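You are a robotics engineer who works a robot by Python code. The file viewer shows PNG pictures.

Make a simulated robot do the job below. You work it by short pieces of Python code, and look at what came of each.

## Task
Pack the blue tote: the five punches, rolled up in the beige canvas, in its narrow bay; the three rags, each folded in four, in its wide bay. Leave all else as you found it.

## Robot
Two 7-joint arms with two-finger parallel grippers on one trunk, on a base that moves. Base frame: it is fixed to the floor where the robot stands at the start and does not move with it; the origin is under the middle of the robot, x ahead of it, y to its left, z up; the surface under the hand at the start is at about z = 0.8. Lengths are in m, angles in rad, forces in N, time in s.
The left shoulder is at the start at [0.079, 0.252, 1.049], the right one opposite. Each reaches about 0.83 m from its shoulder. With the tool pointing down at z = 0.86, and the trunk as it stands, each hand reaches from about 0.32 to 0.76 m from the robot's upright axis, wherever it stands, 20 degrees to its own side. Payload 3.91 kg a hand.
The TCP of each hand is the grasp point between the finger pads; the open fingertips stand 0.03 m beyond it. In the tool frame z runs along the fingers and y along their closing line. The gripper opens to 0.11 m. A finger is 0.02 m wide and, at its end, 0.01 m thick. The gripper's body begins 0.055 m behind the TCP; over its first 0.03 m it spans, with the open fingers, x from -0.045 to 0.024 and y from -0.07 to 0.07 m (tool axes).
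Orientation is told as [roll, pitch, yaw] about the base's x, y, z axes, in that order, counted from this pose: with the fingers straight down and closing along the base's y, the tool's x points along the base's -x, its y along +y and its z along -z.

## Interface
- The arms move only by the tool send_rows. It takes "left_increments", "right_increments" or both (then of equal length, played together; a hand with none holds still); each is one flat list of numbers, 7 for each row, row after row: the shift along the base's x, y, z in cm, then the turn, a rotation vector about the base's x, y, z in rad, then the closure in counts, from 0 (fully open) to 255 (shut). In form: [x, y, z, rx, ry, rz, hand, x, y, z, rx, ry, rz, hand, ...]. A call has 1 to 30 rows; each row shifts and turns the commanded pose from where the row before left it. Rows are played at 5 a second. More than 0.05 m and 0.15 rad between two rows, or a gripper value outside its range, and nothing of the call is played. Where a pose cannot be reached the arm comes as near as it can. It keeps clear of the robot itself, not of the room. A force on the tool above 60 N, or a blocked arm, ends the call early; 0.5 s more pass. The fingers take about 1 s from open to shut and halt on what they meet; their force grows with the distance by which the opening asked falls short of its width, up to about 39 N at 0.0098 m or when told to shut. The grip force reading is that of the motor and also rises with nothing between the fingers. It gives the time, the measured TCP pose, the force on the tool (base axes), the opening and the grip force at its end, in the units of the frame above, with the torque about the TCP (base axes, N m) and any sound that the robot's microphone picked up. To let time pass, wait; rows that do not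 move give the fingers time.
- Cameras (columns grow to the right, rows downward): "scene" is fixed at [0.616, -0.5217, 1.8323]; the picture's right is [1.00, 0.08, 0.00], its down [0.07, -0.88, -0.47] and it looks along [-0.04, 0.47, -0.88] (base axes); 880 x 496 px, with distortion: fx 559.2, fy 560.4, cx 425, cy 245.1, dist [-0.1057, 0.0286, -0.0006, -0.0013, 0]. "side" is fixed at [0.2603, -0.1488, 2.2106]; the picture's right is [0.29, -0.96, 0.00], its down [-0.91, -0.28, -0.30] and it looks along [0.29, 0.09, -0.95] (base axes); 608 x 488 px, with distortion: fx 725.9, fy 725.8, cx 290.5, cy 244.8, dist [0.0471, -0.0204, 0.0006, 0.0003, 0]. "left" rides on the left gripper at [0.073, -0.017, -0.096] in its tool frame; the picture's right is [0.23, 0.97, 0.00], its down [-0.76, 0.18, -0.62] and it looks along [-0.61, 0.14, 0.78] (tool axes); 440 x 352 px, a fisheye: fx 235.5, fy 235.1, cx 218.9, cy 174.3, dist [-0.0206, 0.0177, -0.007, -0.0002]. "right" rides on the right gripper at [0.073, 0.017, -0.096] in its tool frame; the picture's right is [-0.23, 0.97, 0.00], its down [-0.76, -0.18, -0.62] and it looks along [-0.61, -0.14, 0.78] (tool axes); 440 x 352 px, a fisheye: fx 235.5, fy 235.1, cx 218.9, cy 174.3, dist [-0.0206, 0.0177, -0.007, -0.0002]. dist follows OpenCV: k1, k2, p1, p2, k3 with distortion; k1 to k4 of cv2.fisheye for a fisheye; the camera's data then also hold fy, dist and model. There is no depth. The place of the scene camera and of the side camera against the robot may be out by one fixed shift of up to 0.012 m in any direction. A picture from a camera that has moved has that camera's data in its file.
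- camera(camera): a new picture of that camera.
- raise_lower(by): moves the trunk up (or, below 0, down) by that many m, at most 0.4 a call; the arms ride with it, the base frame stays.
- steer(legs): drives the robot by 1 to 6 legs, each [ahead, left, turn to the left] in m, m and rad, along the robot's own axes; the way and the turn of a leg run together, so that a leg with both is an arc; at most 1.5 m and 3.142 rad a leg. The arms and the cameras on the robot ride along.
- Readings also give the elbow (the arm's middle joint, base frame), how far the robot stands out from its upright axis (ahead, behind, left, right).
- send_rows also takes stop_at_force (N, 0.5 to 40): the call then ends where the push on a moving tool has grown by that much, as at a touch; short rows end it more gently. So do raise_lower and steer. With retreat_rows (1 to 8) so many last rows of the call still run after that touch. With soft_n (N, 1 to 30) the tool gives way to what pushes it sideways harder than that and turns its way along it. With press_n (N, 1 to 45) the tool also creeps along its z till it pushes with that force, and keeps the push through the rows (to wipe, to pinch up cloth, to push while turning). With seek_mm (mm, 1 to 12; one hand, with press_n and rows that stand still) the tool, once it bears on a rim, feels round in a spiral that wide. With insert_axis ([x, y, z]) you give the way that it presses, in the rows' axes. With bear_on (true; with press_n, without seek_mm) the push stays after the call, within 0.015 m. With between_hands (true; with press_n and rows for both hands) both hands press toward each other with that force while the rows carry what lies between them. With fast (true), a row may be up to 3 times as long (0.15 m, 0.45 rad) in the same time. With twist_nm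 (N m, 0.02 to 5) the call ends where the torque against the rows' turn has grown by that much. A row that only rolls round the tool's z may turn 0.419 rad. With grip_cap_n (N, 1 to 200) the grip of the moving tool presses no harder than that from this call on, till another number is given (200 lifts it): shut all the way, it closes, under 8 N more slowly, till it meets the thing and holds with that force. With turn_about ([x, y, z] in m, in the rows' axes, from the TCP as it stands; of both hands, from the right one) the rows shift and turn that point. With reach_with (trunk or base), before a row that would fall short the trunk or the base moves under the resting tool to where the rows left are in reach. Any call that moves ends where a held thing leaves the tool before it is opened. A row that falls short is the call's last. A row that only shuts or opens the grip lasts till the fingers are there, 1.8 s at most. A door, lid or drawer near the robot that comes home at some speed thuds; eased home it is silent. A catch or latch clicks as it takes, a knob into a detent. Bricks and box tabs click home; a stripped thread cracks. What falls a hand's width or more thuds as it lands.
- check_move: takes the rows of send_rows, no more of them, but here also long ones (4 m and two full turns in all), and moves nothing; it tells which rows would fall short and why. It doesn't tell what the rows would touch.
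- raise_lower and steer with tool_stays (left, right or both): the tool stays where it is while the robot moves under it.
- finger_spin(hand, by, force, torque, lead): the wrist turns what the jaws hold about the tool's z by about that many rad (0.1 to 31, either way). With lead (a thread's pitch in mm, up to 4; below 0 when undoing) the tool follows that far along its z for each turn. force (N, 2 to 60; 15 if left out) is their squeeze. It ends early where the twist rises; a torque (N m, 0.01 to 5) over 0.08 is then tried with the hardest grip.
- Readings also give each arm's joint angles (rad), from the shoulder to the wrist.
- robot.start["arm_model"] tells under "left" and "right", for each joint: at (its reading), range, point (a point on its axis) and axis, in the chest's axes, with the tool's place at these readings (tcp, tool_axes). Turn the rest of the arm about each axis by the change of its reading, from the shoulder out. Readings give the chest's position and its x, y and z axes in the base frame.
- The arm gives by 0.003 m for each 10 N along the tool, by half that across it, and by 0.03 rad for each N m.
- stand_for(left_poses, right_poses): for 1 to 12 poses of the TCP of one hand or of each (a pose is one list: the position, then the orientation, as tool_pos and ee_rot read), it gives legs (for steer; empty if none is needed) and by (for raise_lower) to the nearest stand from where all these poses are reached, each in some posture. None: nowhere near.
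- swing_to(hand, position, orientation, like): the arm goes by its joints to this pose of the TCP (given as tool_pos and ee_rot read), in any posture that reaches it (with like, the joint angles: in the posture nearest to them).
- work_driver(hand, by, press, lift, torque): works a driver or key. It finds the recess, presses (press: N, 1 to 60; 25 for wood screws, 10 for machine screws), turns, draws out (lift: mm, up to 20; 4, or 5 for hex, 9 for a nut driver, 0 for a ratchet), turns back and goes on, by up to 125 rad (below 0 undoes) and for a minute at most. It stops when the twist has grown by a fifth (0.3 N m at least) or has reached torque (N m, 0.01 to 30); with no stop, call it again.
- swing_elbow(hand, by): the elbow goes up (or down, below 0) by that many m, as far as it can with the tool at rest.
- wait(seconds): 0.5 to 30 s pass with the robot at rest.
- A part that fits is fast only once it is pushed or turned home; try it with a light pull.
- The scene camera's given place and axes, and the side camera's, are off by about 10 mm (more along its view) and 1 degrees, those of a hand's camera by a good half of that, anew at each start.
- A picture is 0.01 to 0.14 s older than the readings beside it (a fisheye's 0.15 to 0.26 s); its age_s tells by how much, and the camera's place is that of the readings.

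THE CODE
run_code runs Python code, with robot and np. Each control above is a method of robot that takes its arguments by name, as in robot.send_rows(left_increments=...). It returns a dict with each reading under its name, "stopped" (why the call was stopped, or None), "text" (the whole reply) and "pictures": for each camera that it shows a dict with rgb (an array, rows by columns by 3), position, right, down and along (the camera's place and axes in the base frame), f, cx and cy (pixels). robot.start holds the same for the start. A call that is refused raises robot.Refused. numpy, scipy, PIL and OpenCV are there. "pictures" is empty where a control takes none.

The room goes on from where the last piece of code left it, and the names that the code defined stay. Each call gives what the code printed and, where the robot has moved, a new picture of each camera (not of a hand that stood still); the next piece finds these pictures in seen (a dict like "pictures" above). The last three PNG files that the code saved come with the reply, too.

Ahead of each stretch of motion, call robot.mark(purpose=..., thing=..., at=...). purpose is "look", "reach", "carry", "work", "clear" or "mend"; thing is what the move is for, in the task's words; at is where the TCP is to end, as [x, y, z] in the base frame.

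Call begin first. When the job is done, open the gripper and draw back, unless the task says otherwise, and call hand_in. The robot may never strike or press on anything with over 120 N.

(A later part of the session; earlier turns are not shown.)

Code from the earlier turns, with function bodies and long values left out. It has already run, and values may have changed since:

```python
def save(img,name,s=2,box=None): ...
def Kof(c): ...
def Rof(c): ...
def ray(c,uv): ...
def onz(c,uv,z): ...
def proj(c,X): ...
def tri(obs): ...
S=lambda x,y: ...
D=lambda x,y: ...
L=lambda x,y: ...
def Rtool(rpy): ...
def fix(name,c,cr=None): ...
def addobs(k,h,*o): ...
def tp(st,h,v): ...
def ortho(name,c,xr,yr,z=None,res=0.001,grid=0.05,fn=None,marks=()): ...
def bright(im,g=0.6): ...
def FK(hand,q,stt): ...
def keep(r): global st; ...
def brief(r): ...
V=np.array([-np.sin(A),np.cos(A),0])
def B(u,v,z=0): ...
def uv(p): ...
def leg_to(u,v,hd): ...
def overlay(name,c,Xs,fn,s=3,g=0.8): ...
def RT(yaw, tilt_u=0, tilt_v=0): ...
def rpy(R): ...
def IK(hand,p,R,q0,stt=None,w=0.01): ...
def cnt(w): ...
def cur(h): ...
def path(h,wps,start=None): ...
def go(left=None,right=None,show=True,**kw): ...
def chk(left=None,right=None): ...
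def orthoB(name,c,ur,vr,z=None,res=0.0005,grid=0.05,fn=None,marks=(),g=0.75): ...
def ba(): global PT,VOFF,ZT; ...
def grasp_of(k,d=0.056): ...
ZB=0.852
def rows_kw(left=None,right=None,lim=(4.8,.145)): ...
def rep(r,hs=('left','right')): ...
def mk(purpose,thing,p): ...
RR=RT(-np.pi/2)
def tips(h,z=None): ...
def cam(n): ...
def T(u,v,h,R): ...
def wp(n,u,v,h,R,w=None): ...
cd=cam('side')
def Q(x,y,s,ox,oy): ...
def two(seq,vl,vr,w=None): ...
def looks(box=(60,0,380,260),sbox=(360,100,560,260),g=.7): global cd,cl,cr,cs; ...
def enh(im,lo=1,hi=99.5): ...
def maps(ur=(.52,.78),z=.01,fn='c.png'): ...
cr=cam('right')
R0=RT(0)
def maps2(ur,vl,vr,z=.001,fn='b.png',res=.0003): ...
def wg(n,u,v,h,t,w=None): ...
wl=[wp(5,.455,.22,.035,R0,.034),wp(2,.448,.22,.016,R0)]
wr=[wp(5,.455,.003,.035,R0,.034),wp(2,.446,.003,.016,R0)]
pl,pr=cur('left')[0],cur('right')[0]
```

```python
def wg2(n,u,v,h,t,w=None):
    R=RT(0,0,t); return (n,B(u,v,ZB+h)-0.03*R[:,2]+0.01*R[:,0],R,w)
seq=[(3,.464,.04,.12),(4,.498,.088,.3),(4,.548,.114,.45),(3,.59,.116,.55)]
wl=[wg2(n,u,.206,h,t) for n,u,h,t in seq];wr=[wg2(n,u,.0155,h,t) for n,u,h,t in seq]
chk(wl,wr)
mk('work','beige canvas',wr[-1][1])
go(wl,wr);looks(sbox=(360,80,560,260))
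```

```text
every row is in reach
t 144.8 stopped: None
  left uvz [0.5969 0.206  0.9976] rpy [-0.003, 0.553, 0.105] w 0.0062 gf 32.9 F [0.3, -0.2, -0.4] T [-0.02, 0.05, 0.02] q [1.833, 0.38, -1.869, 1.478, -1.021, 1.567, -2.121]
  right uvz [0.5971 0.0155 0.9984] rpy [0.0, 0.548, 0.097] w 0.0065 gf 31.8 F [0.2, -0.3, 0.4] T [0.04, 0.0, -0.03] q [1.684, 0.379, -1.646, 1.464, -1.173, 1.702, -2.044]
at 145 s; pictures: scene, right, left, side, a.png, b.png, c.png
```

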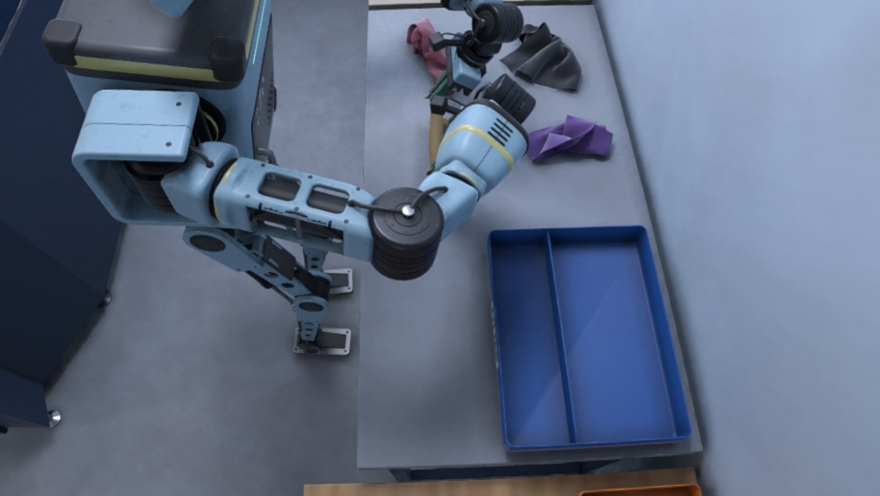

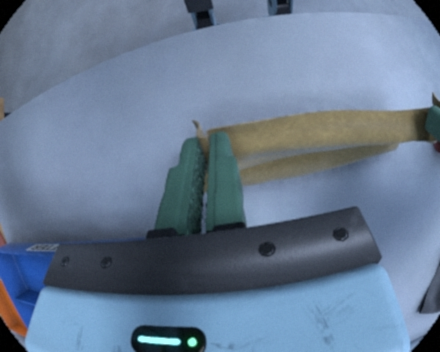

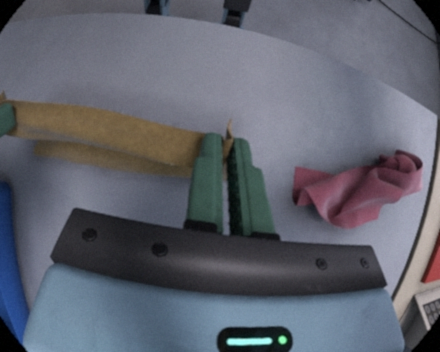

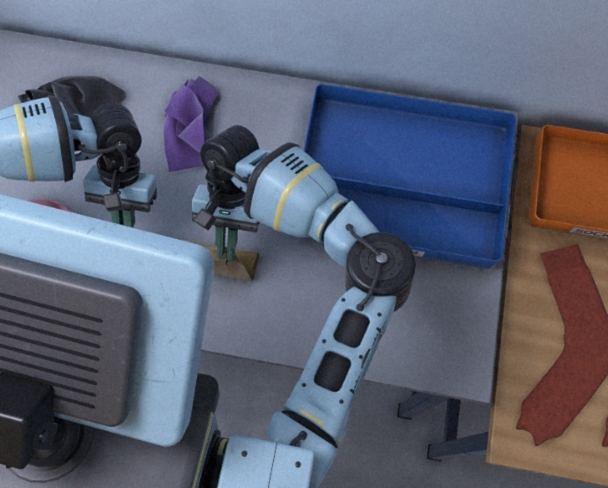

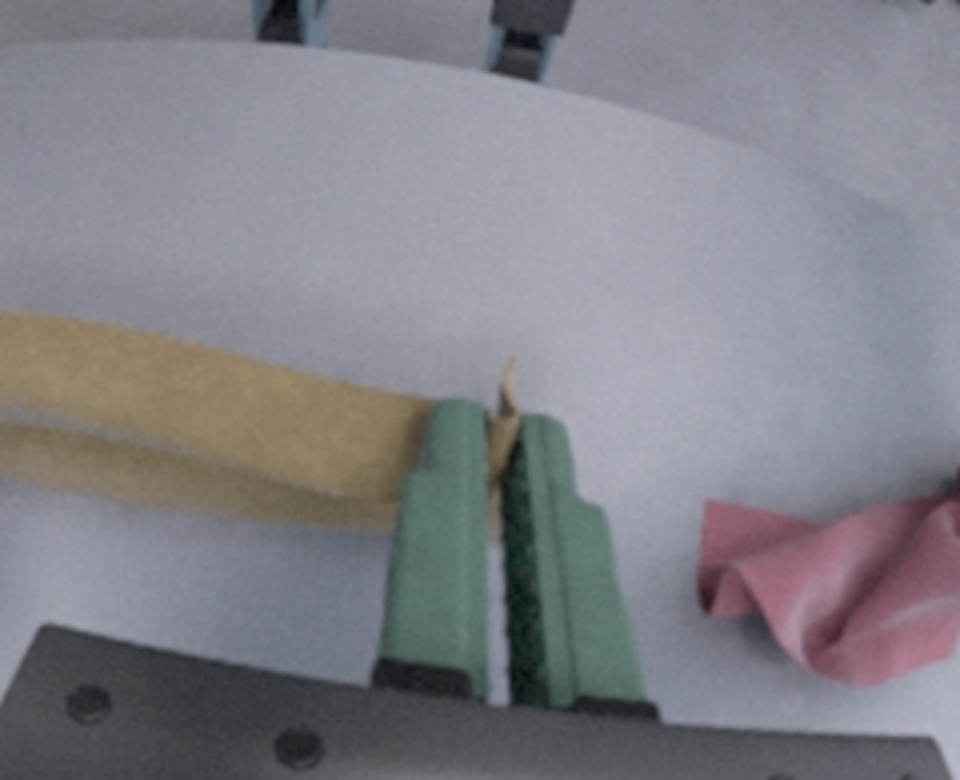

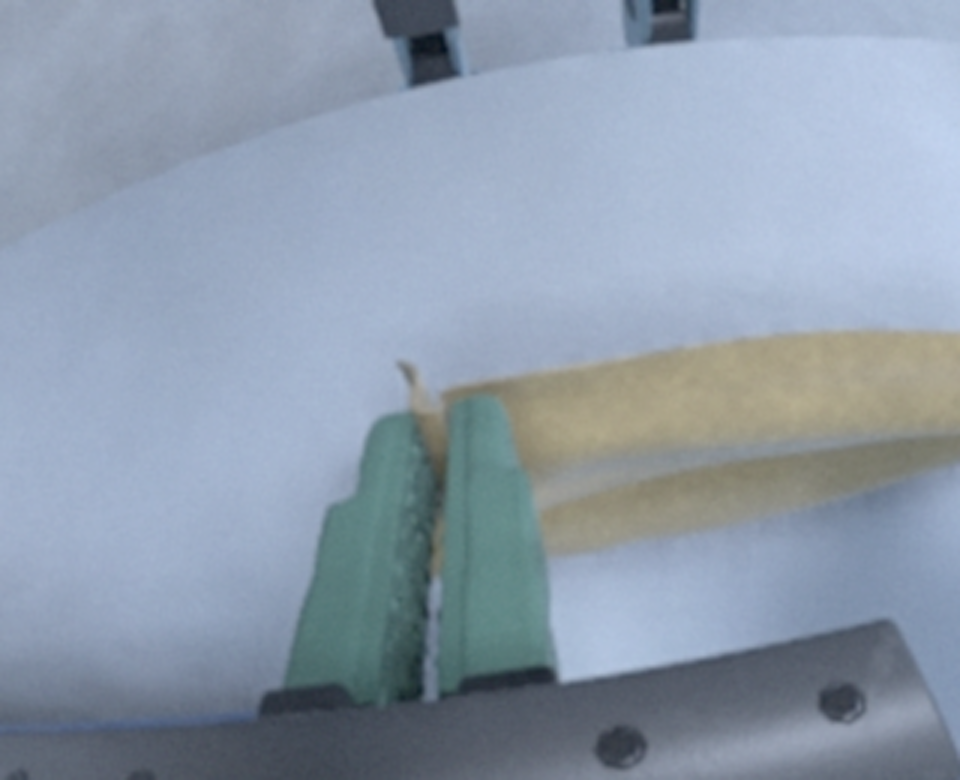

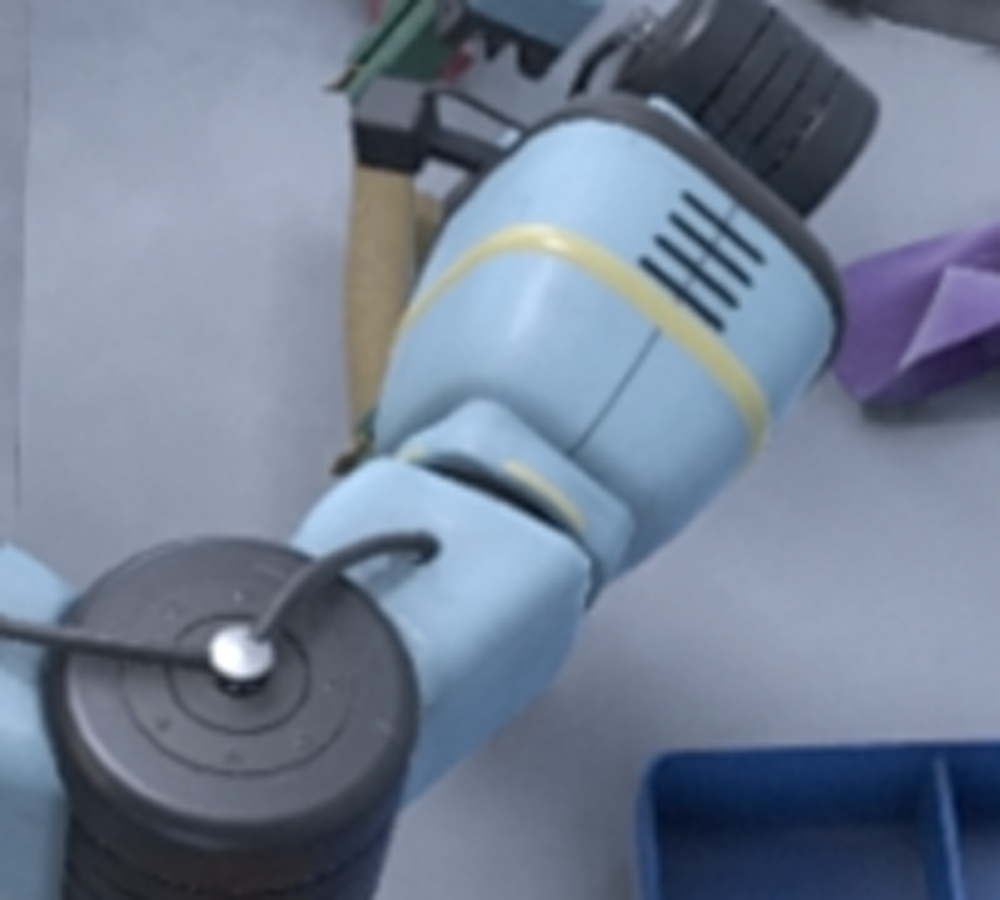

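```python
save(bright(cd['rgb'],.6),'a.png',10,(195,215,285,300))
maps2((.50,.70),(.02,.26),(-.06,.18),z=.015,fn='b.png',res=.0004)
seq=[(3,.635,.097,.5),(3,.668,.064,.42),(3,.684,.035,.35)]
wl=[wg2(n,u,.206,h,t) for n,u,h,t in seq];wr=[wg2(n,u,.0155,h,t) for n,u,h,t in seq]
chk(wl,wr)
```

```text
every row is in reach
at 145 s; pictures: scene, side, a.png, b.png
```

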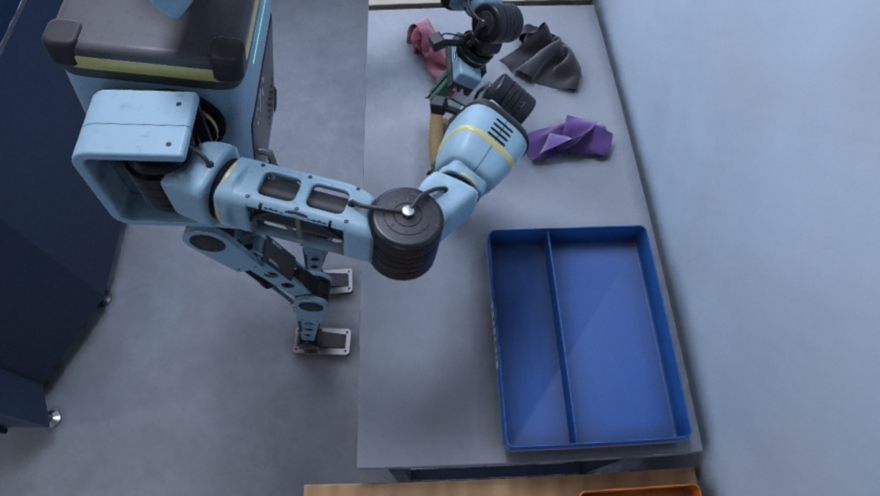

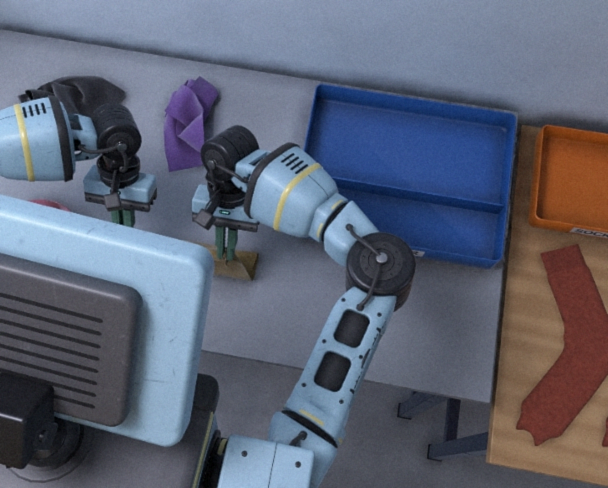

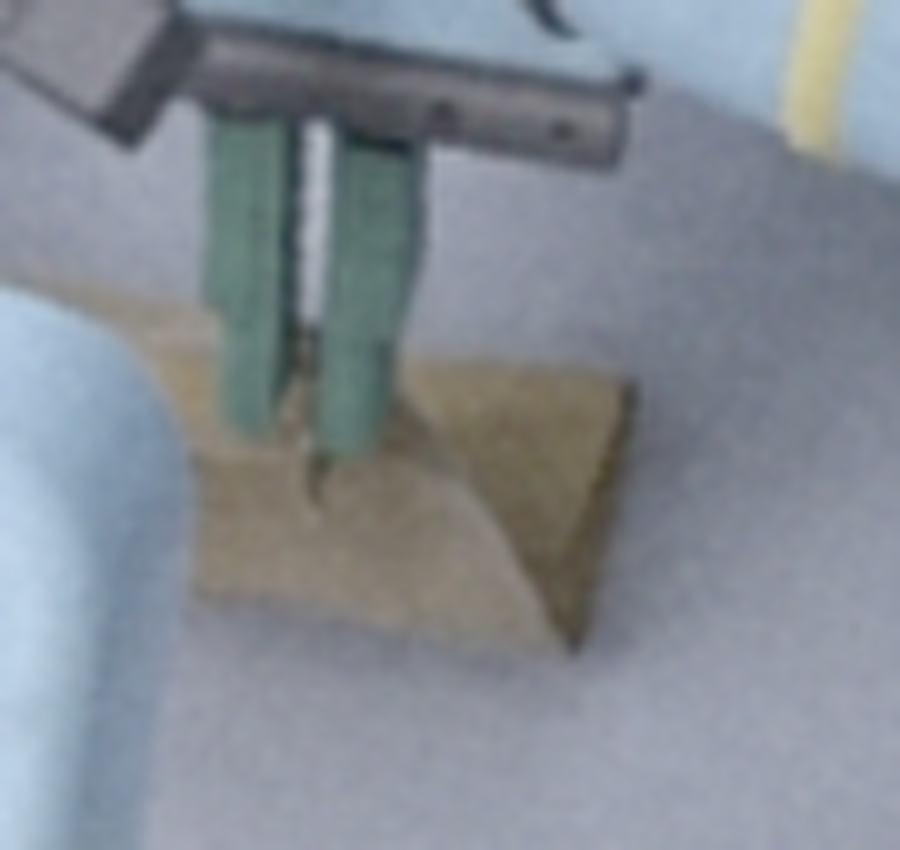

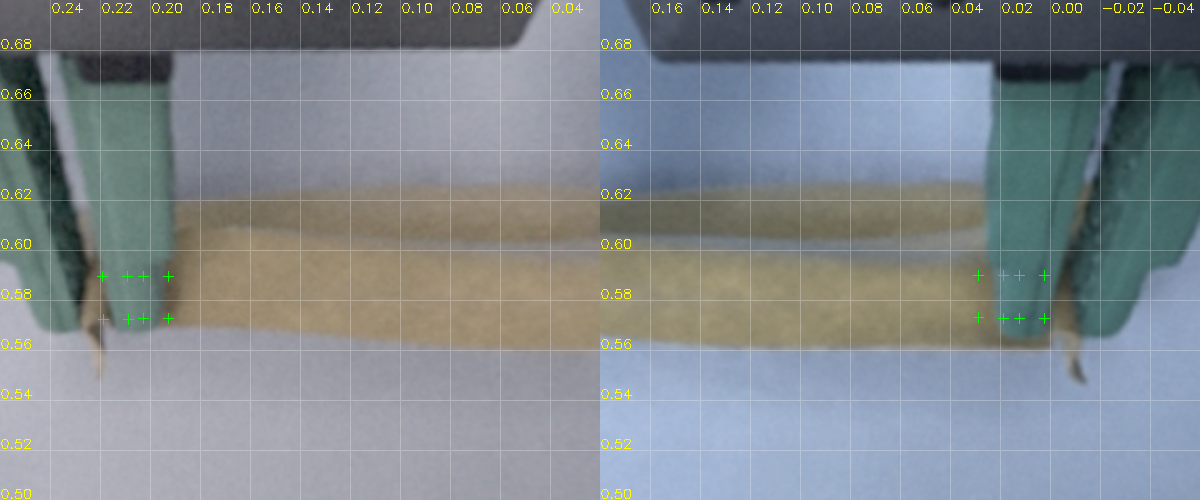

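```python
seq=[(3,.635,.097,.52),(3,.667,.064,.5),(3,.676,.034,.45)]
wl=[wg2(n,u,.206,h,t) for n,u,h,t in seq];wr=[wg2(n,u,.0155,h,t) for n,u,h,t in seq]
chk(wl,wr)
mk('work','beige canvas',wr[-1][1])
go(wl,wr);looks(sbox=(360,80,560,260))
maps2((.52,.72),(.02,.26),(-.06,.18),z=.02,fn='c.png',res=.0004)
```

```text
every row is in reach
t 147.1 stopped: None
  left uvz [0.6804 0.2053 0.9169] rpy [0.005, 0.45, 0.101] w 0.0062 gf 32.0 F [-0.1, 0.1, -0.2] T [-0.05, 0.02, 0.04] q [1.695, 0.188, -1.916, 1.0, -1.14, 1.536, -2.396]
  right uvz [0.68   0.0158 0.917 ] rpy [-0.002, 0.453, 0.1] w 0.0065 gf 31.7 F [-0.3, -0.1, 0.5] T [0.02, -0.04, -0.01] q [1.6, 0.185, -1.716, 0.976, -1.311, 1.635, -2.363]
at 147 s; pictures: scene, right, left, side, a.png, b.png, c.png
```

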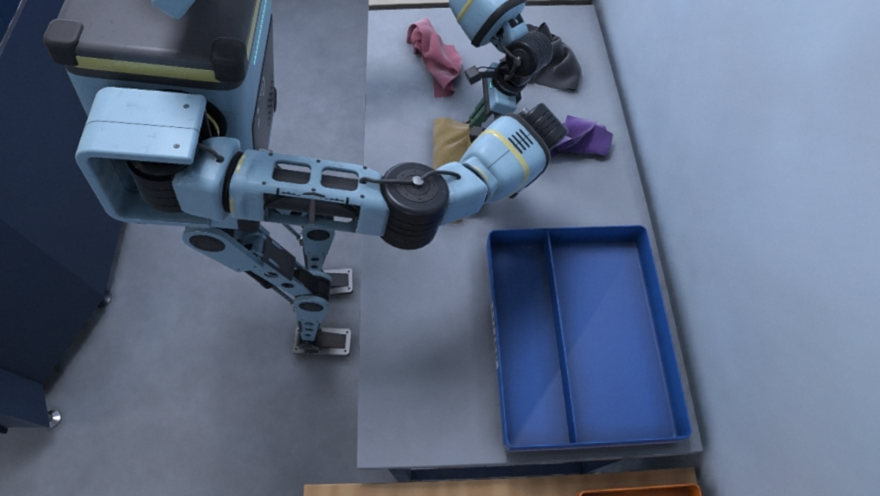

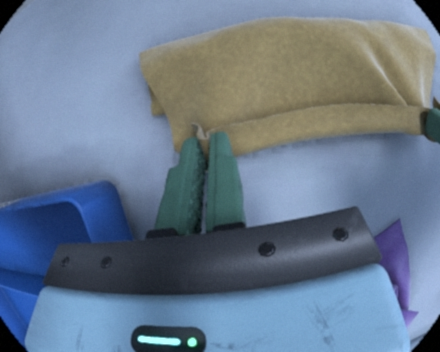

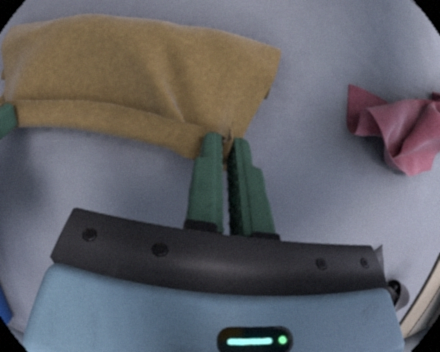

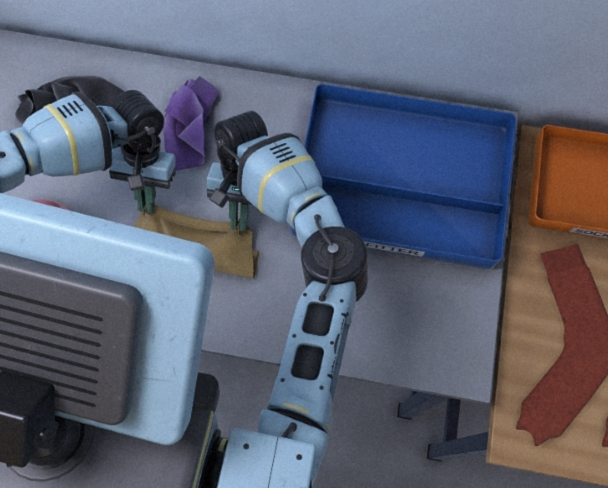

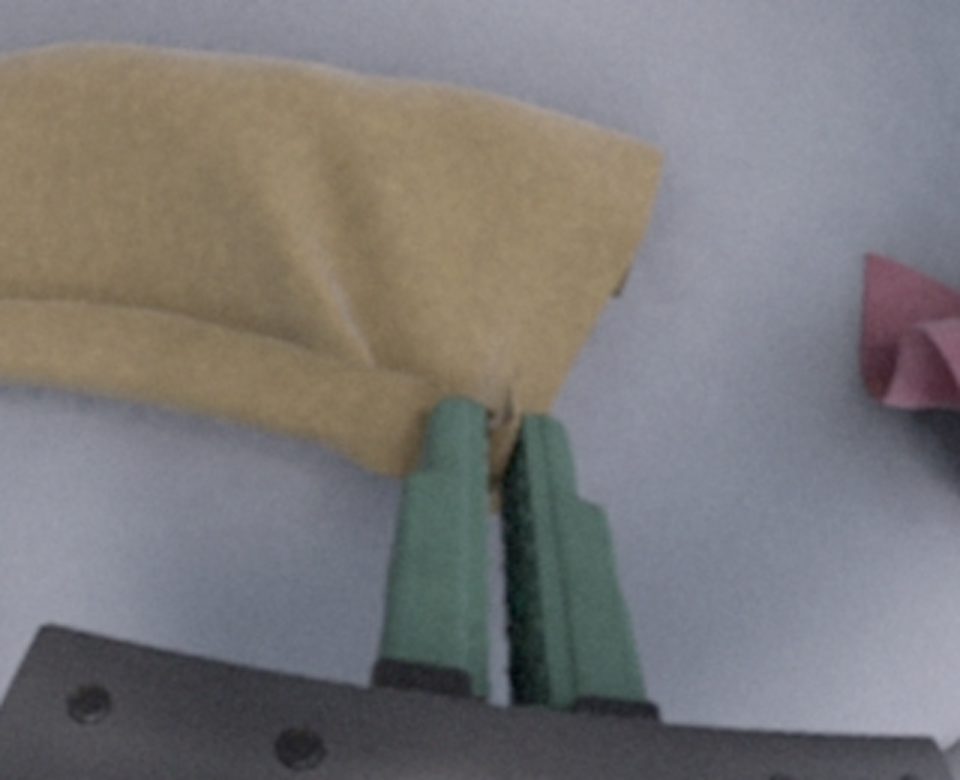

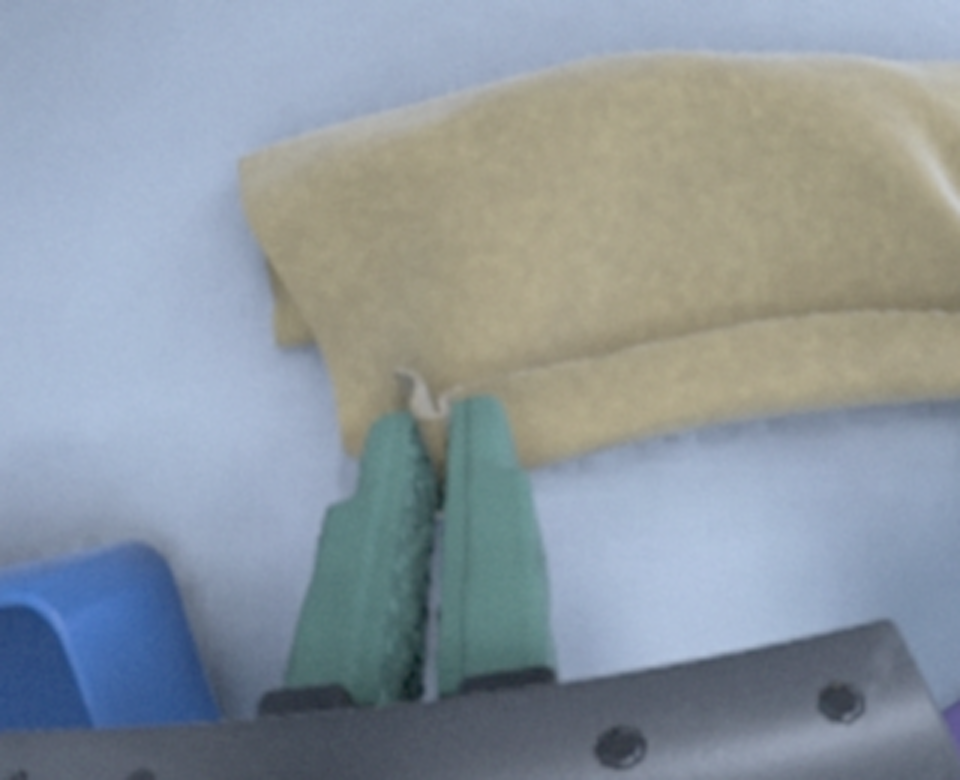

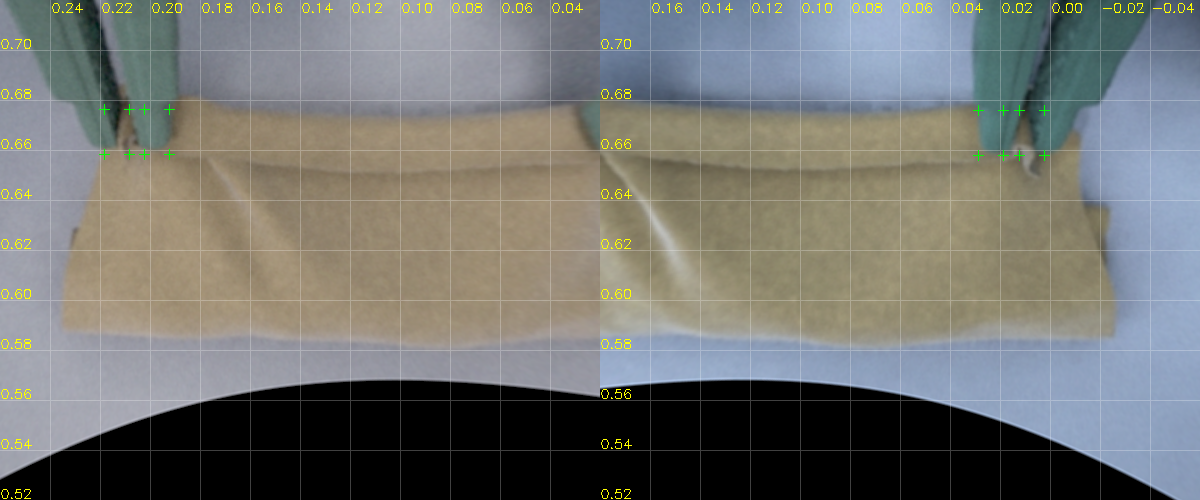

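```python
mk('clear','beige canvas',T(.68,.0155,.07,R0))
go([(2,None,None,.034)],[(2,None,None,.034)],show=False)
wl=[wg2(2,.69,.21,.06,.4),wp(5,.66,.29,.10,RT(.2,0,.1)),wp(6,.62,.36,.14,RT(.5))]
wr=[wg2(2,.69,.013,.06,.4),wp(5,.655,.04,.085,RT(-.7,0,.2),.06),wp(6,.612,.088,.075,RR,.08)]
mk('reach','canvas roll',wr[-1][1])
go(wl,wr);looks(box=(0,0,440,260),sbox=(360,80,560,260))
orthoB('right',cr,(.52,.74),(-.08,.20),z=ZB+.015,res=.0003,fn='c.png',grid=.02,marks=tips('right'));
```

```text
t 151.6 stopped: None
  left uvz [0.6201 0.3598 1.022 ] rpy [-0.005, 0.0, 0.601] w 0.0343 gf 0.2 F [0.0, 0.1, -0.6] T [-0.02, 0.0, 0.0] q [2.11, 0.874, -2.051, 1.955, -1.468, 1.276, -1.623]
  right uvz [0.6113 0.088  0.9569] rpy [0.006, -0.003, -1.47] w 0.0796 gf 0.1 F [-0.2, -0.1, 0.3] T [0.02, -0.02, 0.0] q [1.799, 0.25, -1.848, 1.684, -1.604, 1.299, -0.133]
at 152 s; pictures: scene, right, left, side, a.png, b.png, c.png
```

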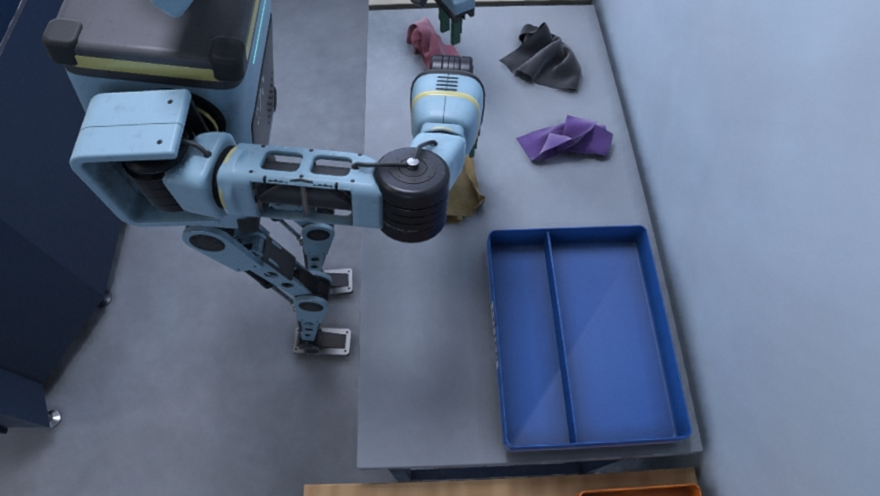

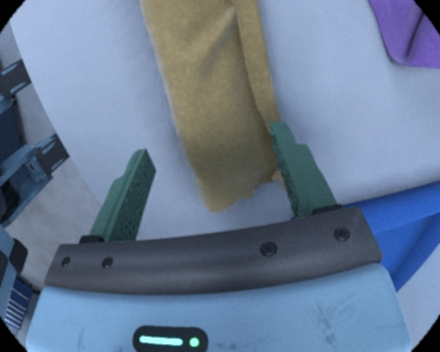

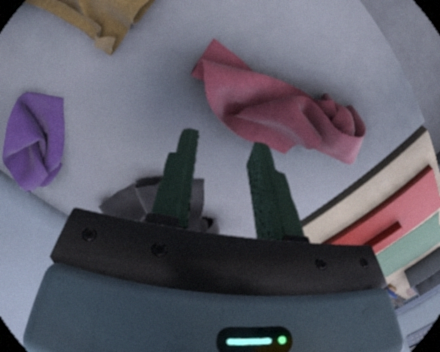

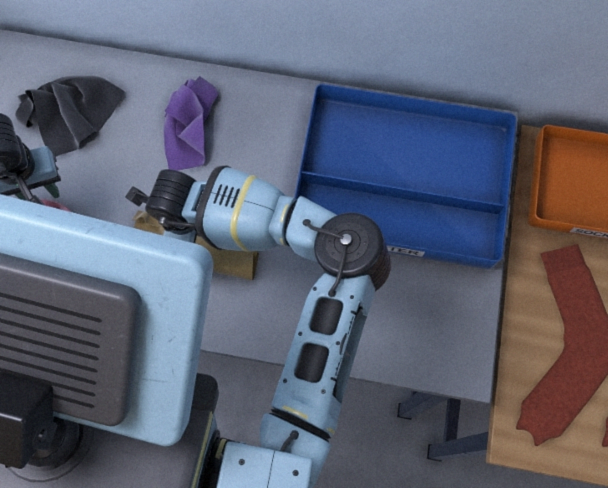

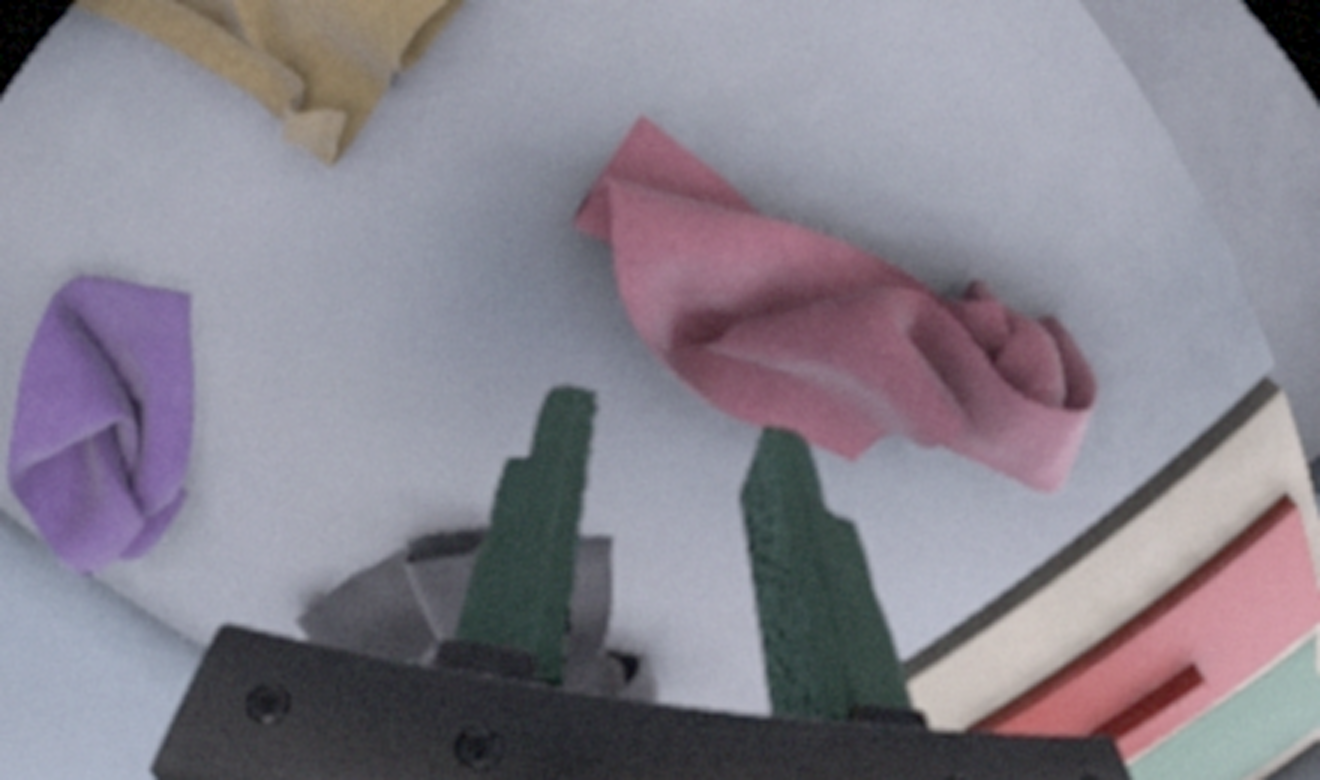

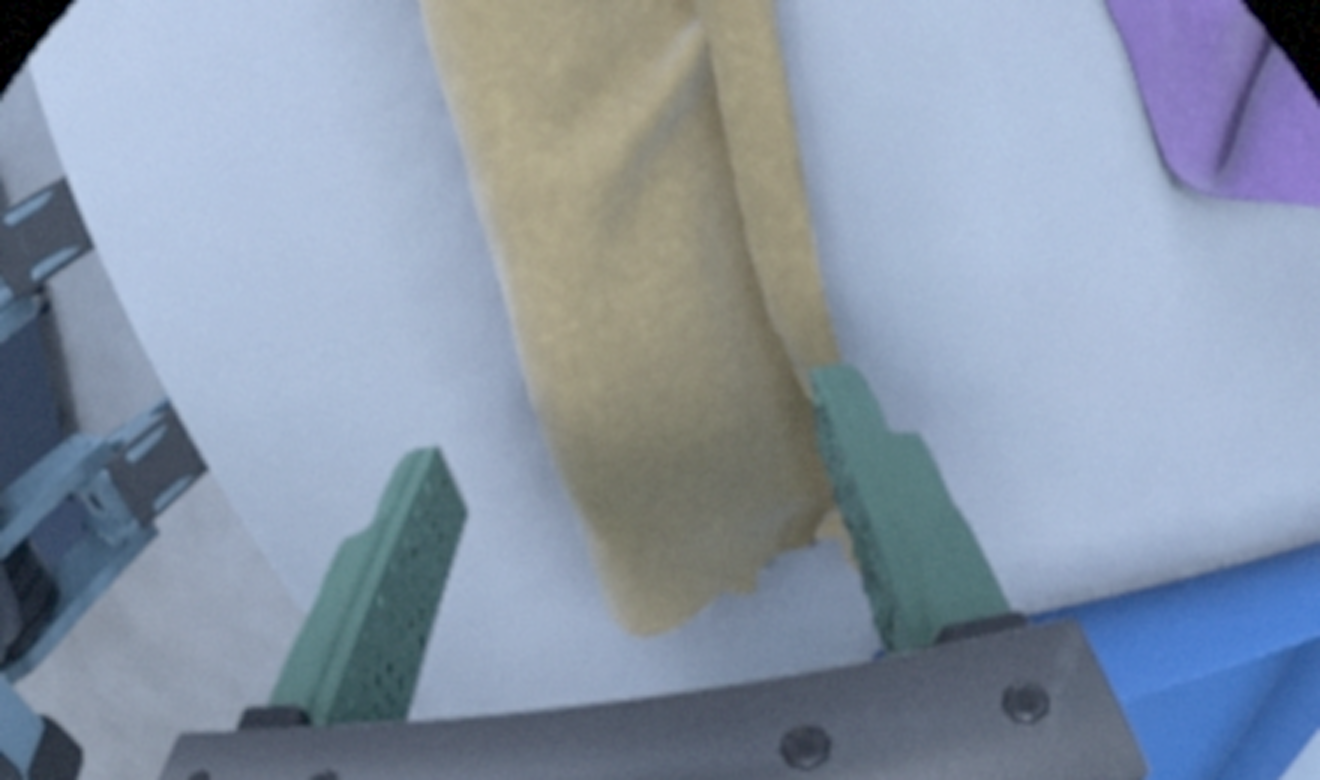

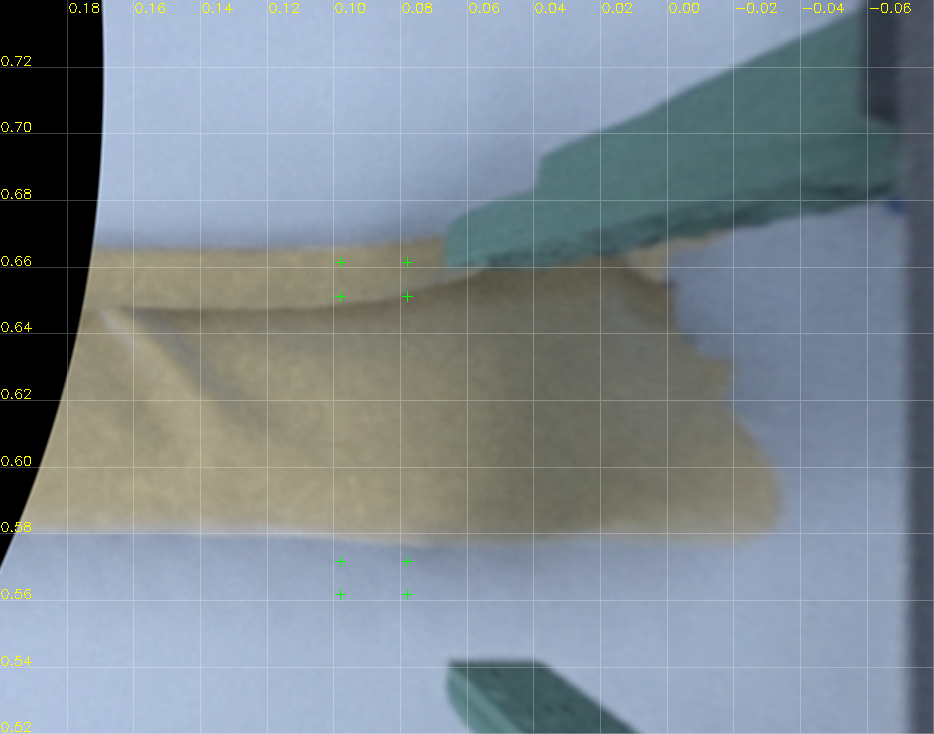

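```python
r=keep(robot.wait(seconds=25));looks(box=(0,0,440,260),sbox=(360,80,560,260))
orthoB('right',cr,(.52,.74),(-.08,.20),z=ZB+.015,res=.0003,fn='c.png',grid=.02,marks=tips('right'));
```

```text
at 177 s; pictures: scene, side, a.png, b.png, c.png
```

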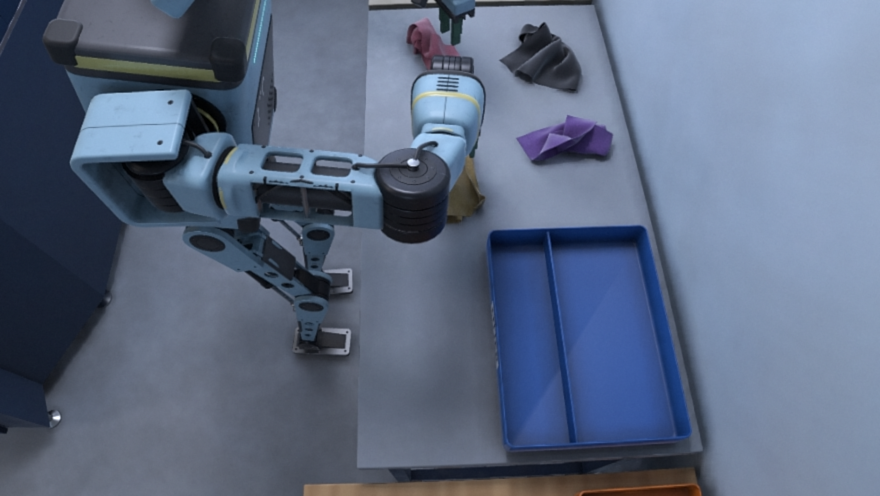

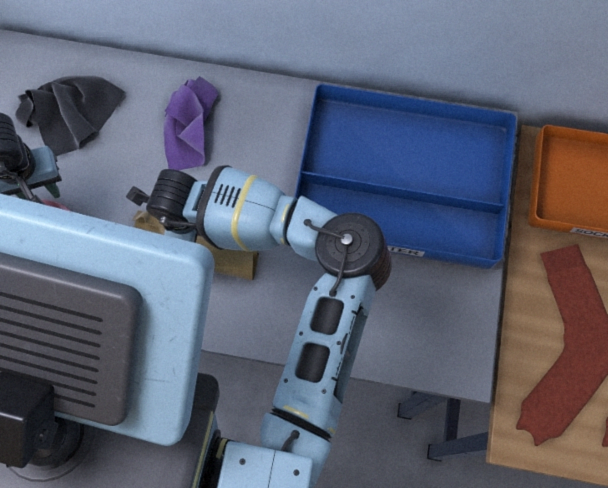

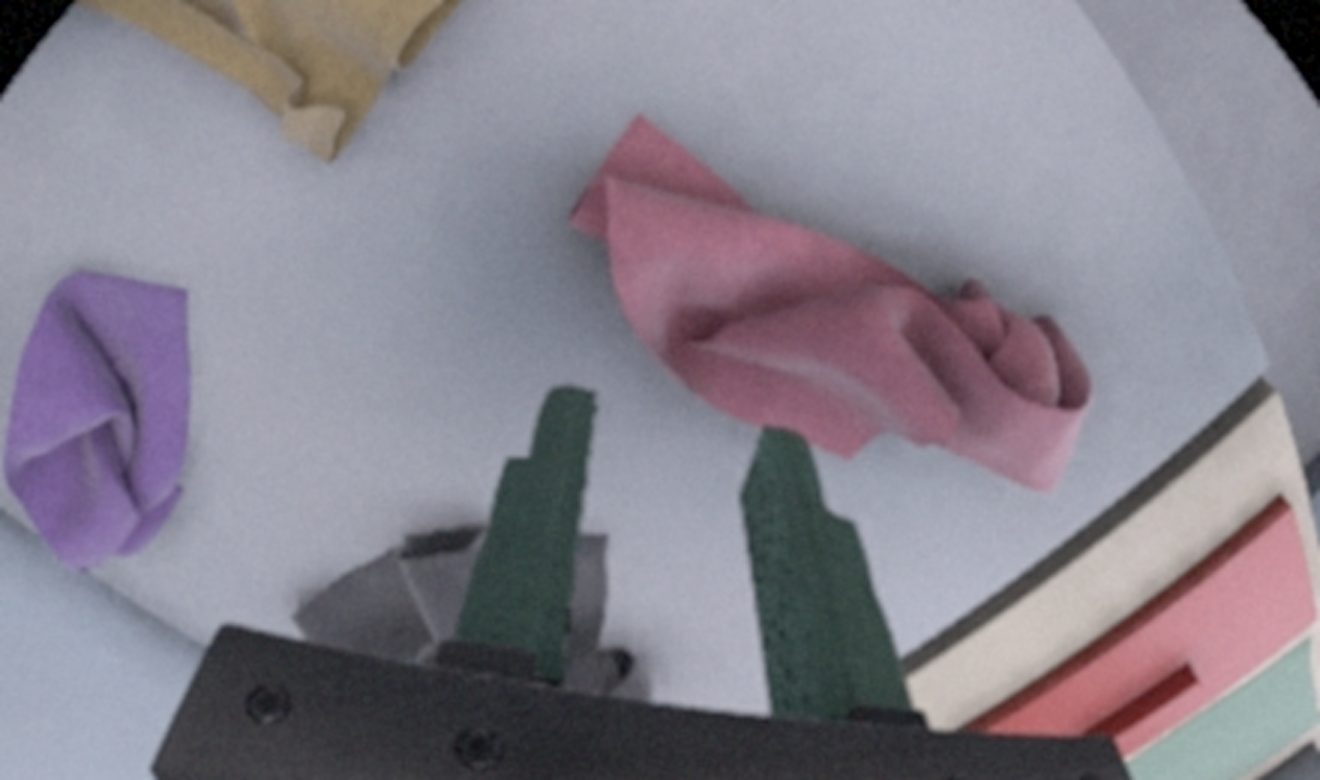

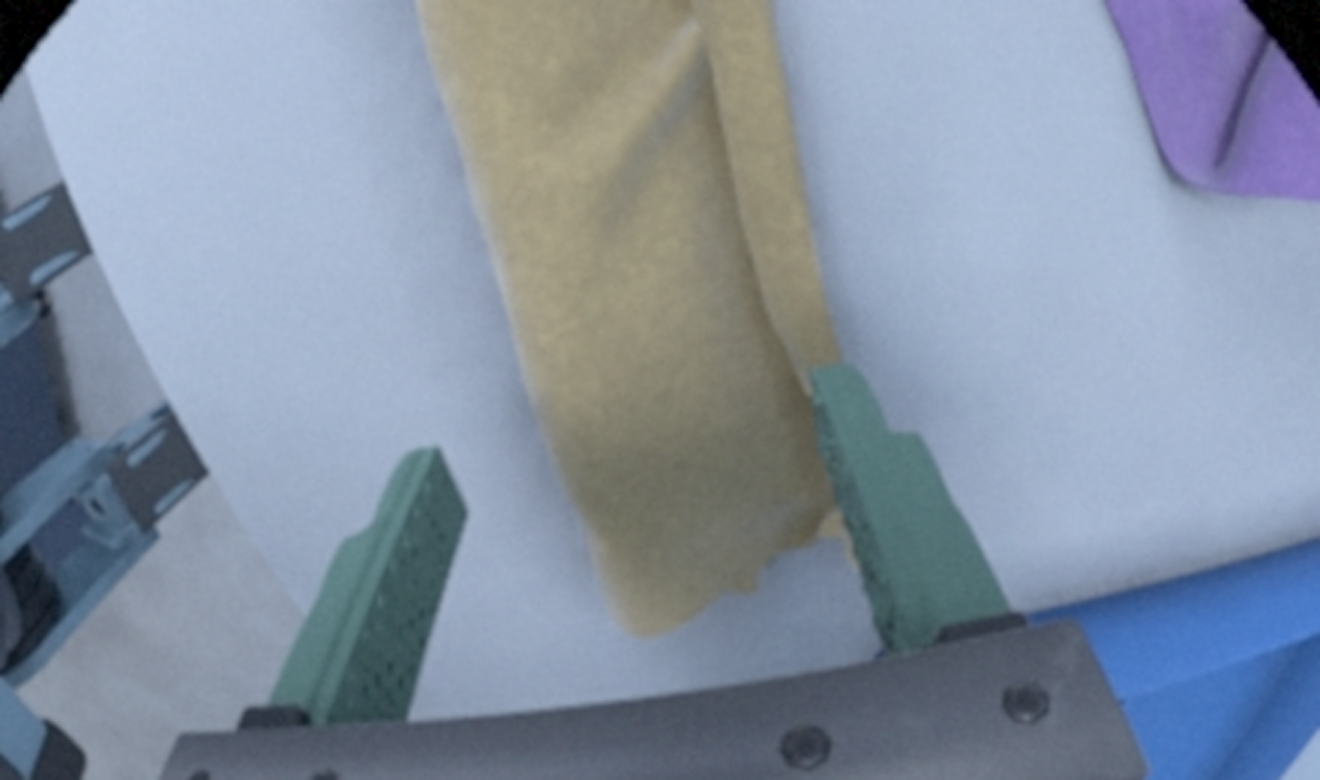

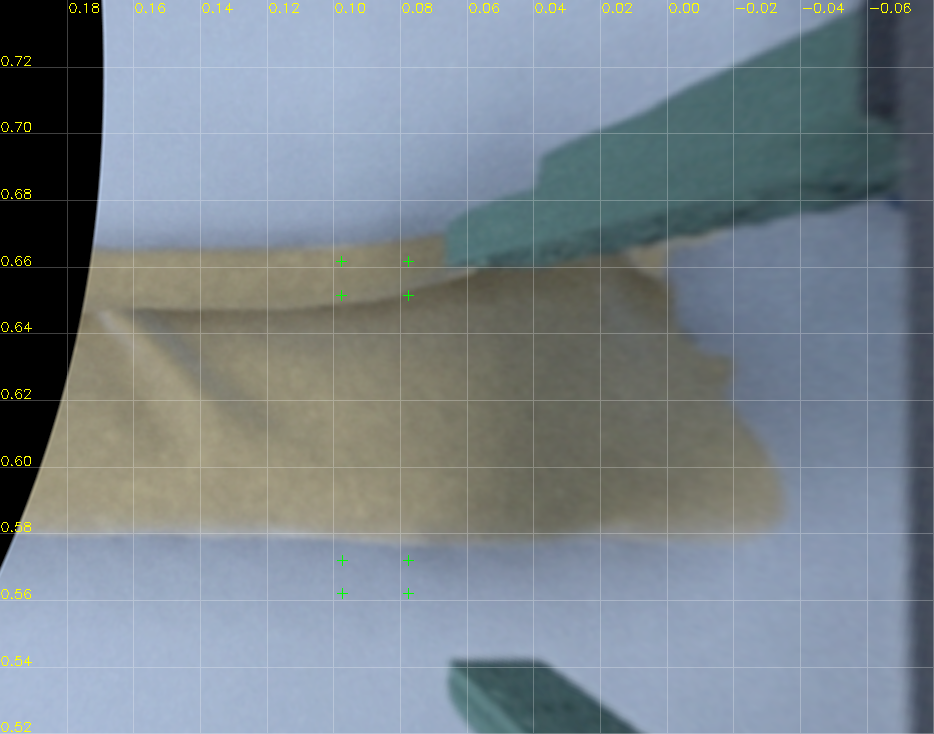

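```python
mk('work','canvas hem',T(.624,.095,.003,RR))
go(right=[wp(5,.592,.10,.03,RR,.08),wp(3,.5935,.10,.011,RR,.08),wp(4,.605,.10,.005,RR,.096),wp(4,.624,.10,.0035,RR,.11),(1,None,None,None)])
looks(box=(0,0,440,260),sbox=(360,80,560,260))
orthoB('right',cr,(.52,.74),(-.08,.20),z=ZB+.008,res=.0003,fn='c.png',grid=.02,marks=tips('right'));
```

```text
t 180.0 stopped: None
  right uvz [0.6242 0.1002 0.8849] rpy [-0.001, 0.002, -1.473] w 0.1097 gf 0.0 F [0.0, 0.0, 0.1] T [-0.01, 0.0, 0.0] q [1.667, 0.175, -1.901, 1.513, -1.684, 1.213, -0.19]
at 181 s; pictures: scene, right, side, a.png, b.png, c.png
```

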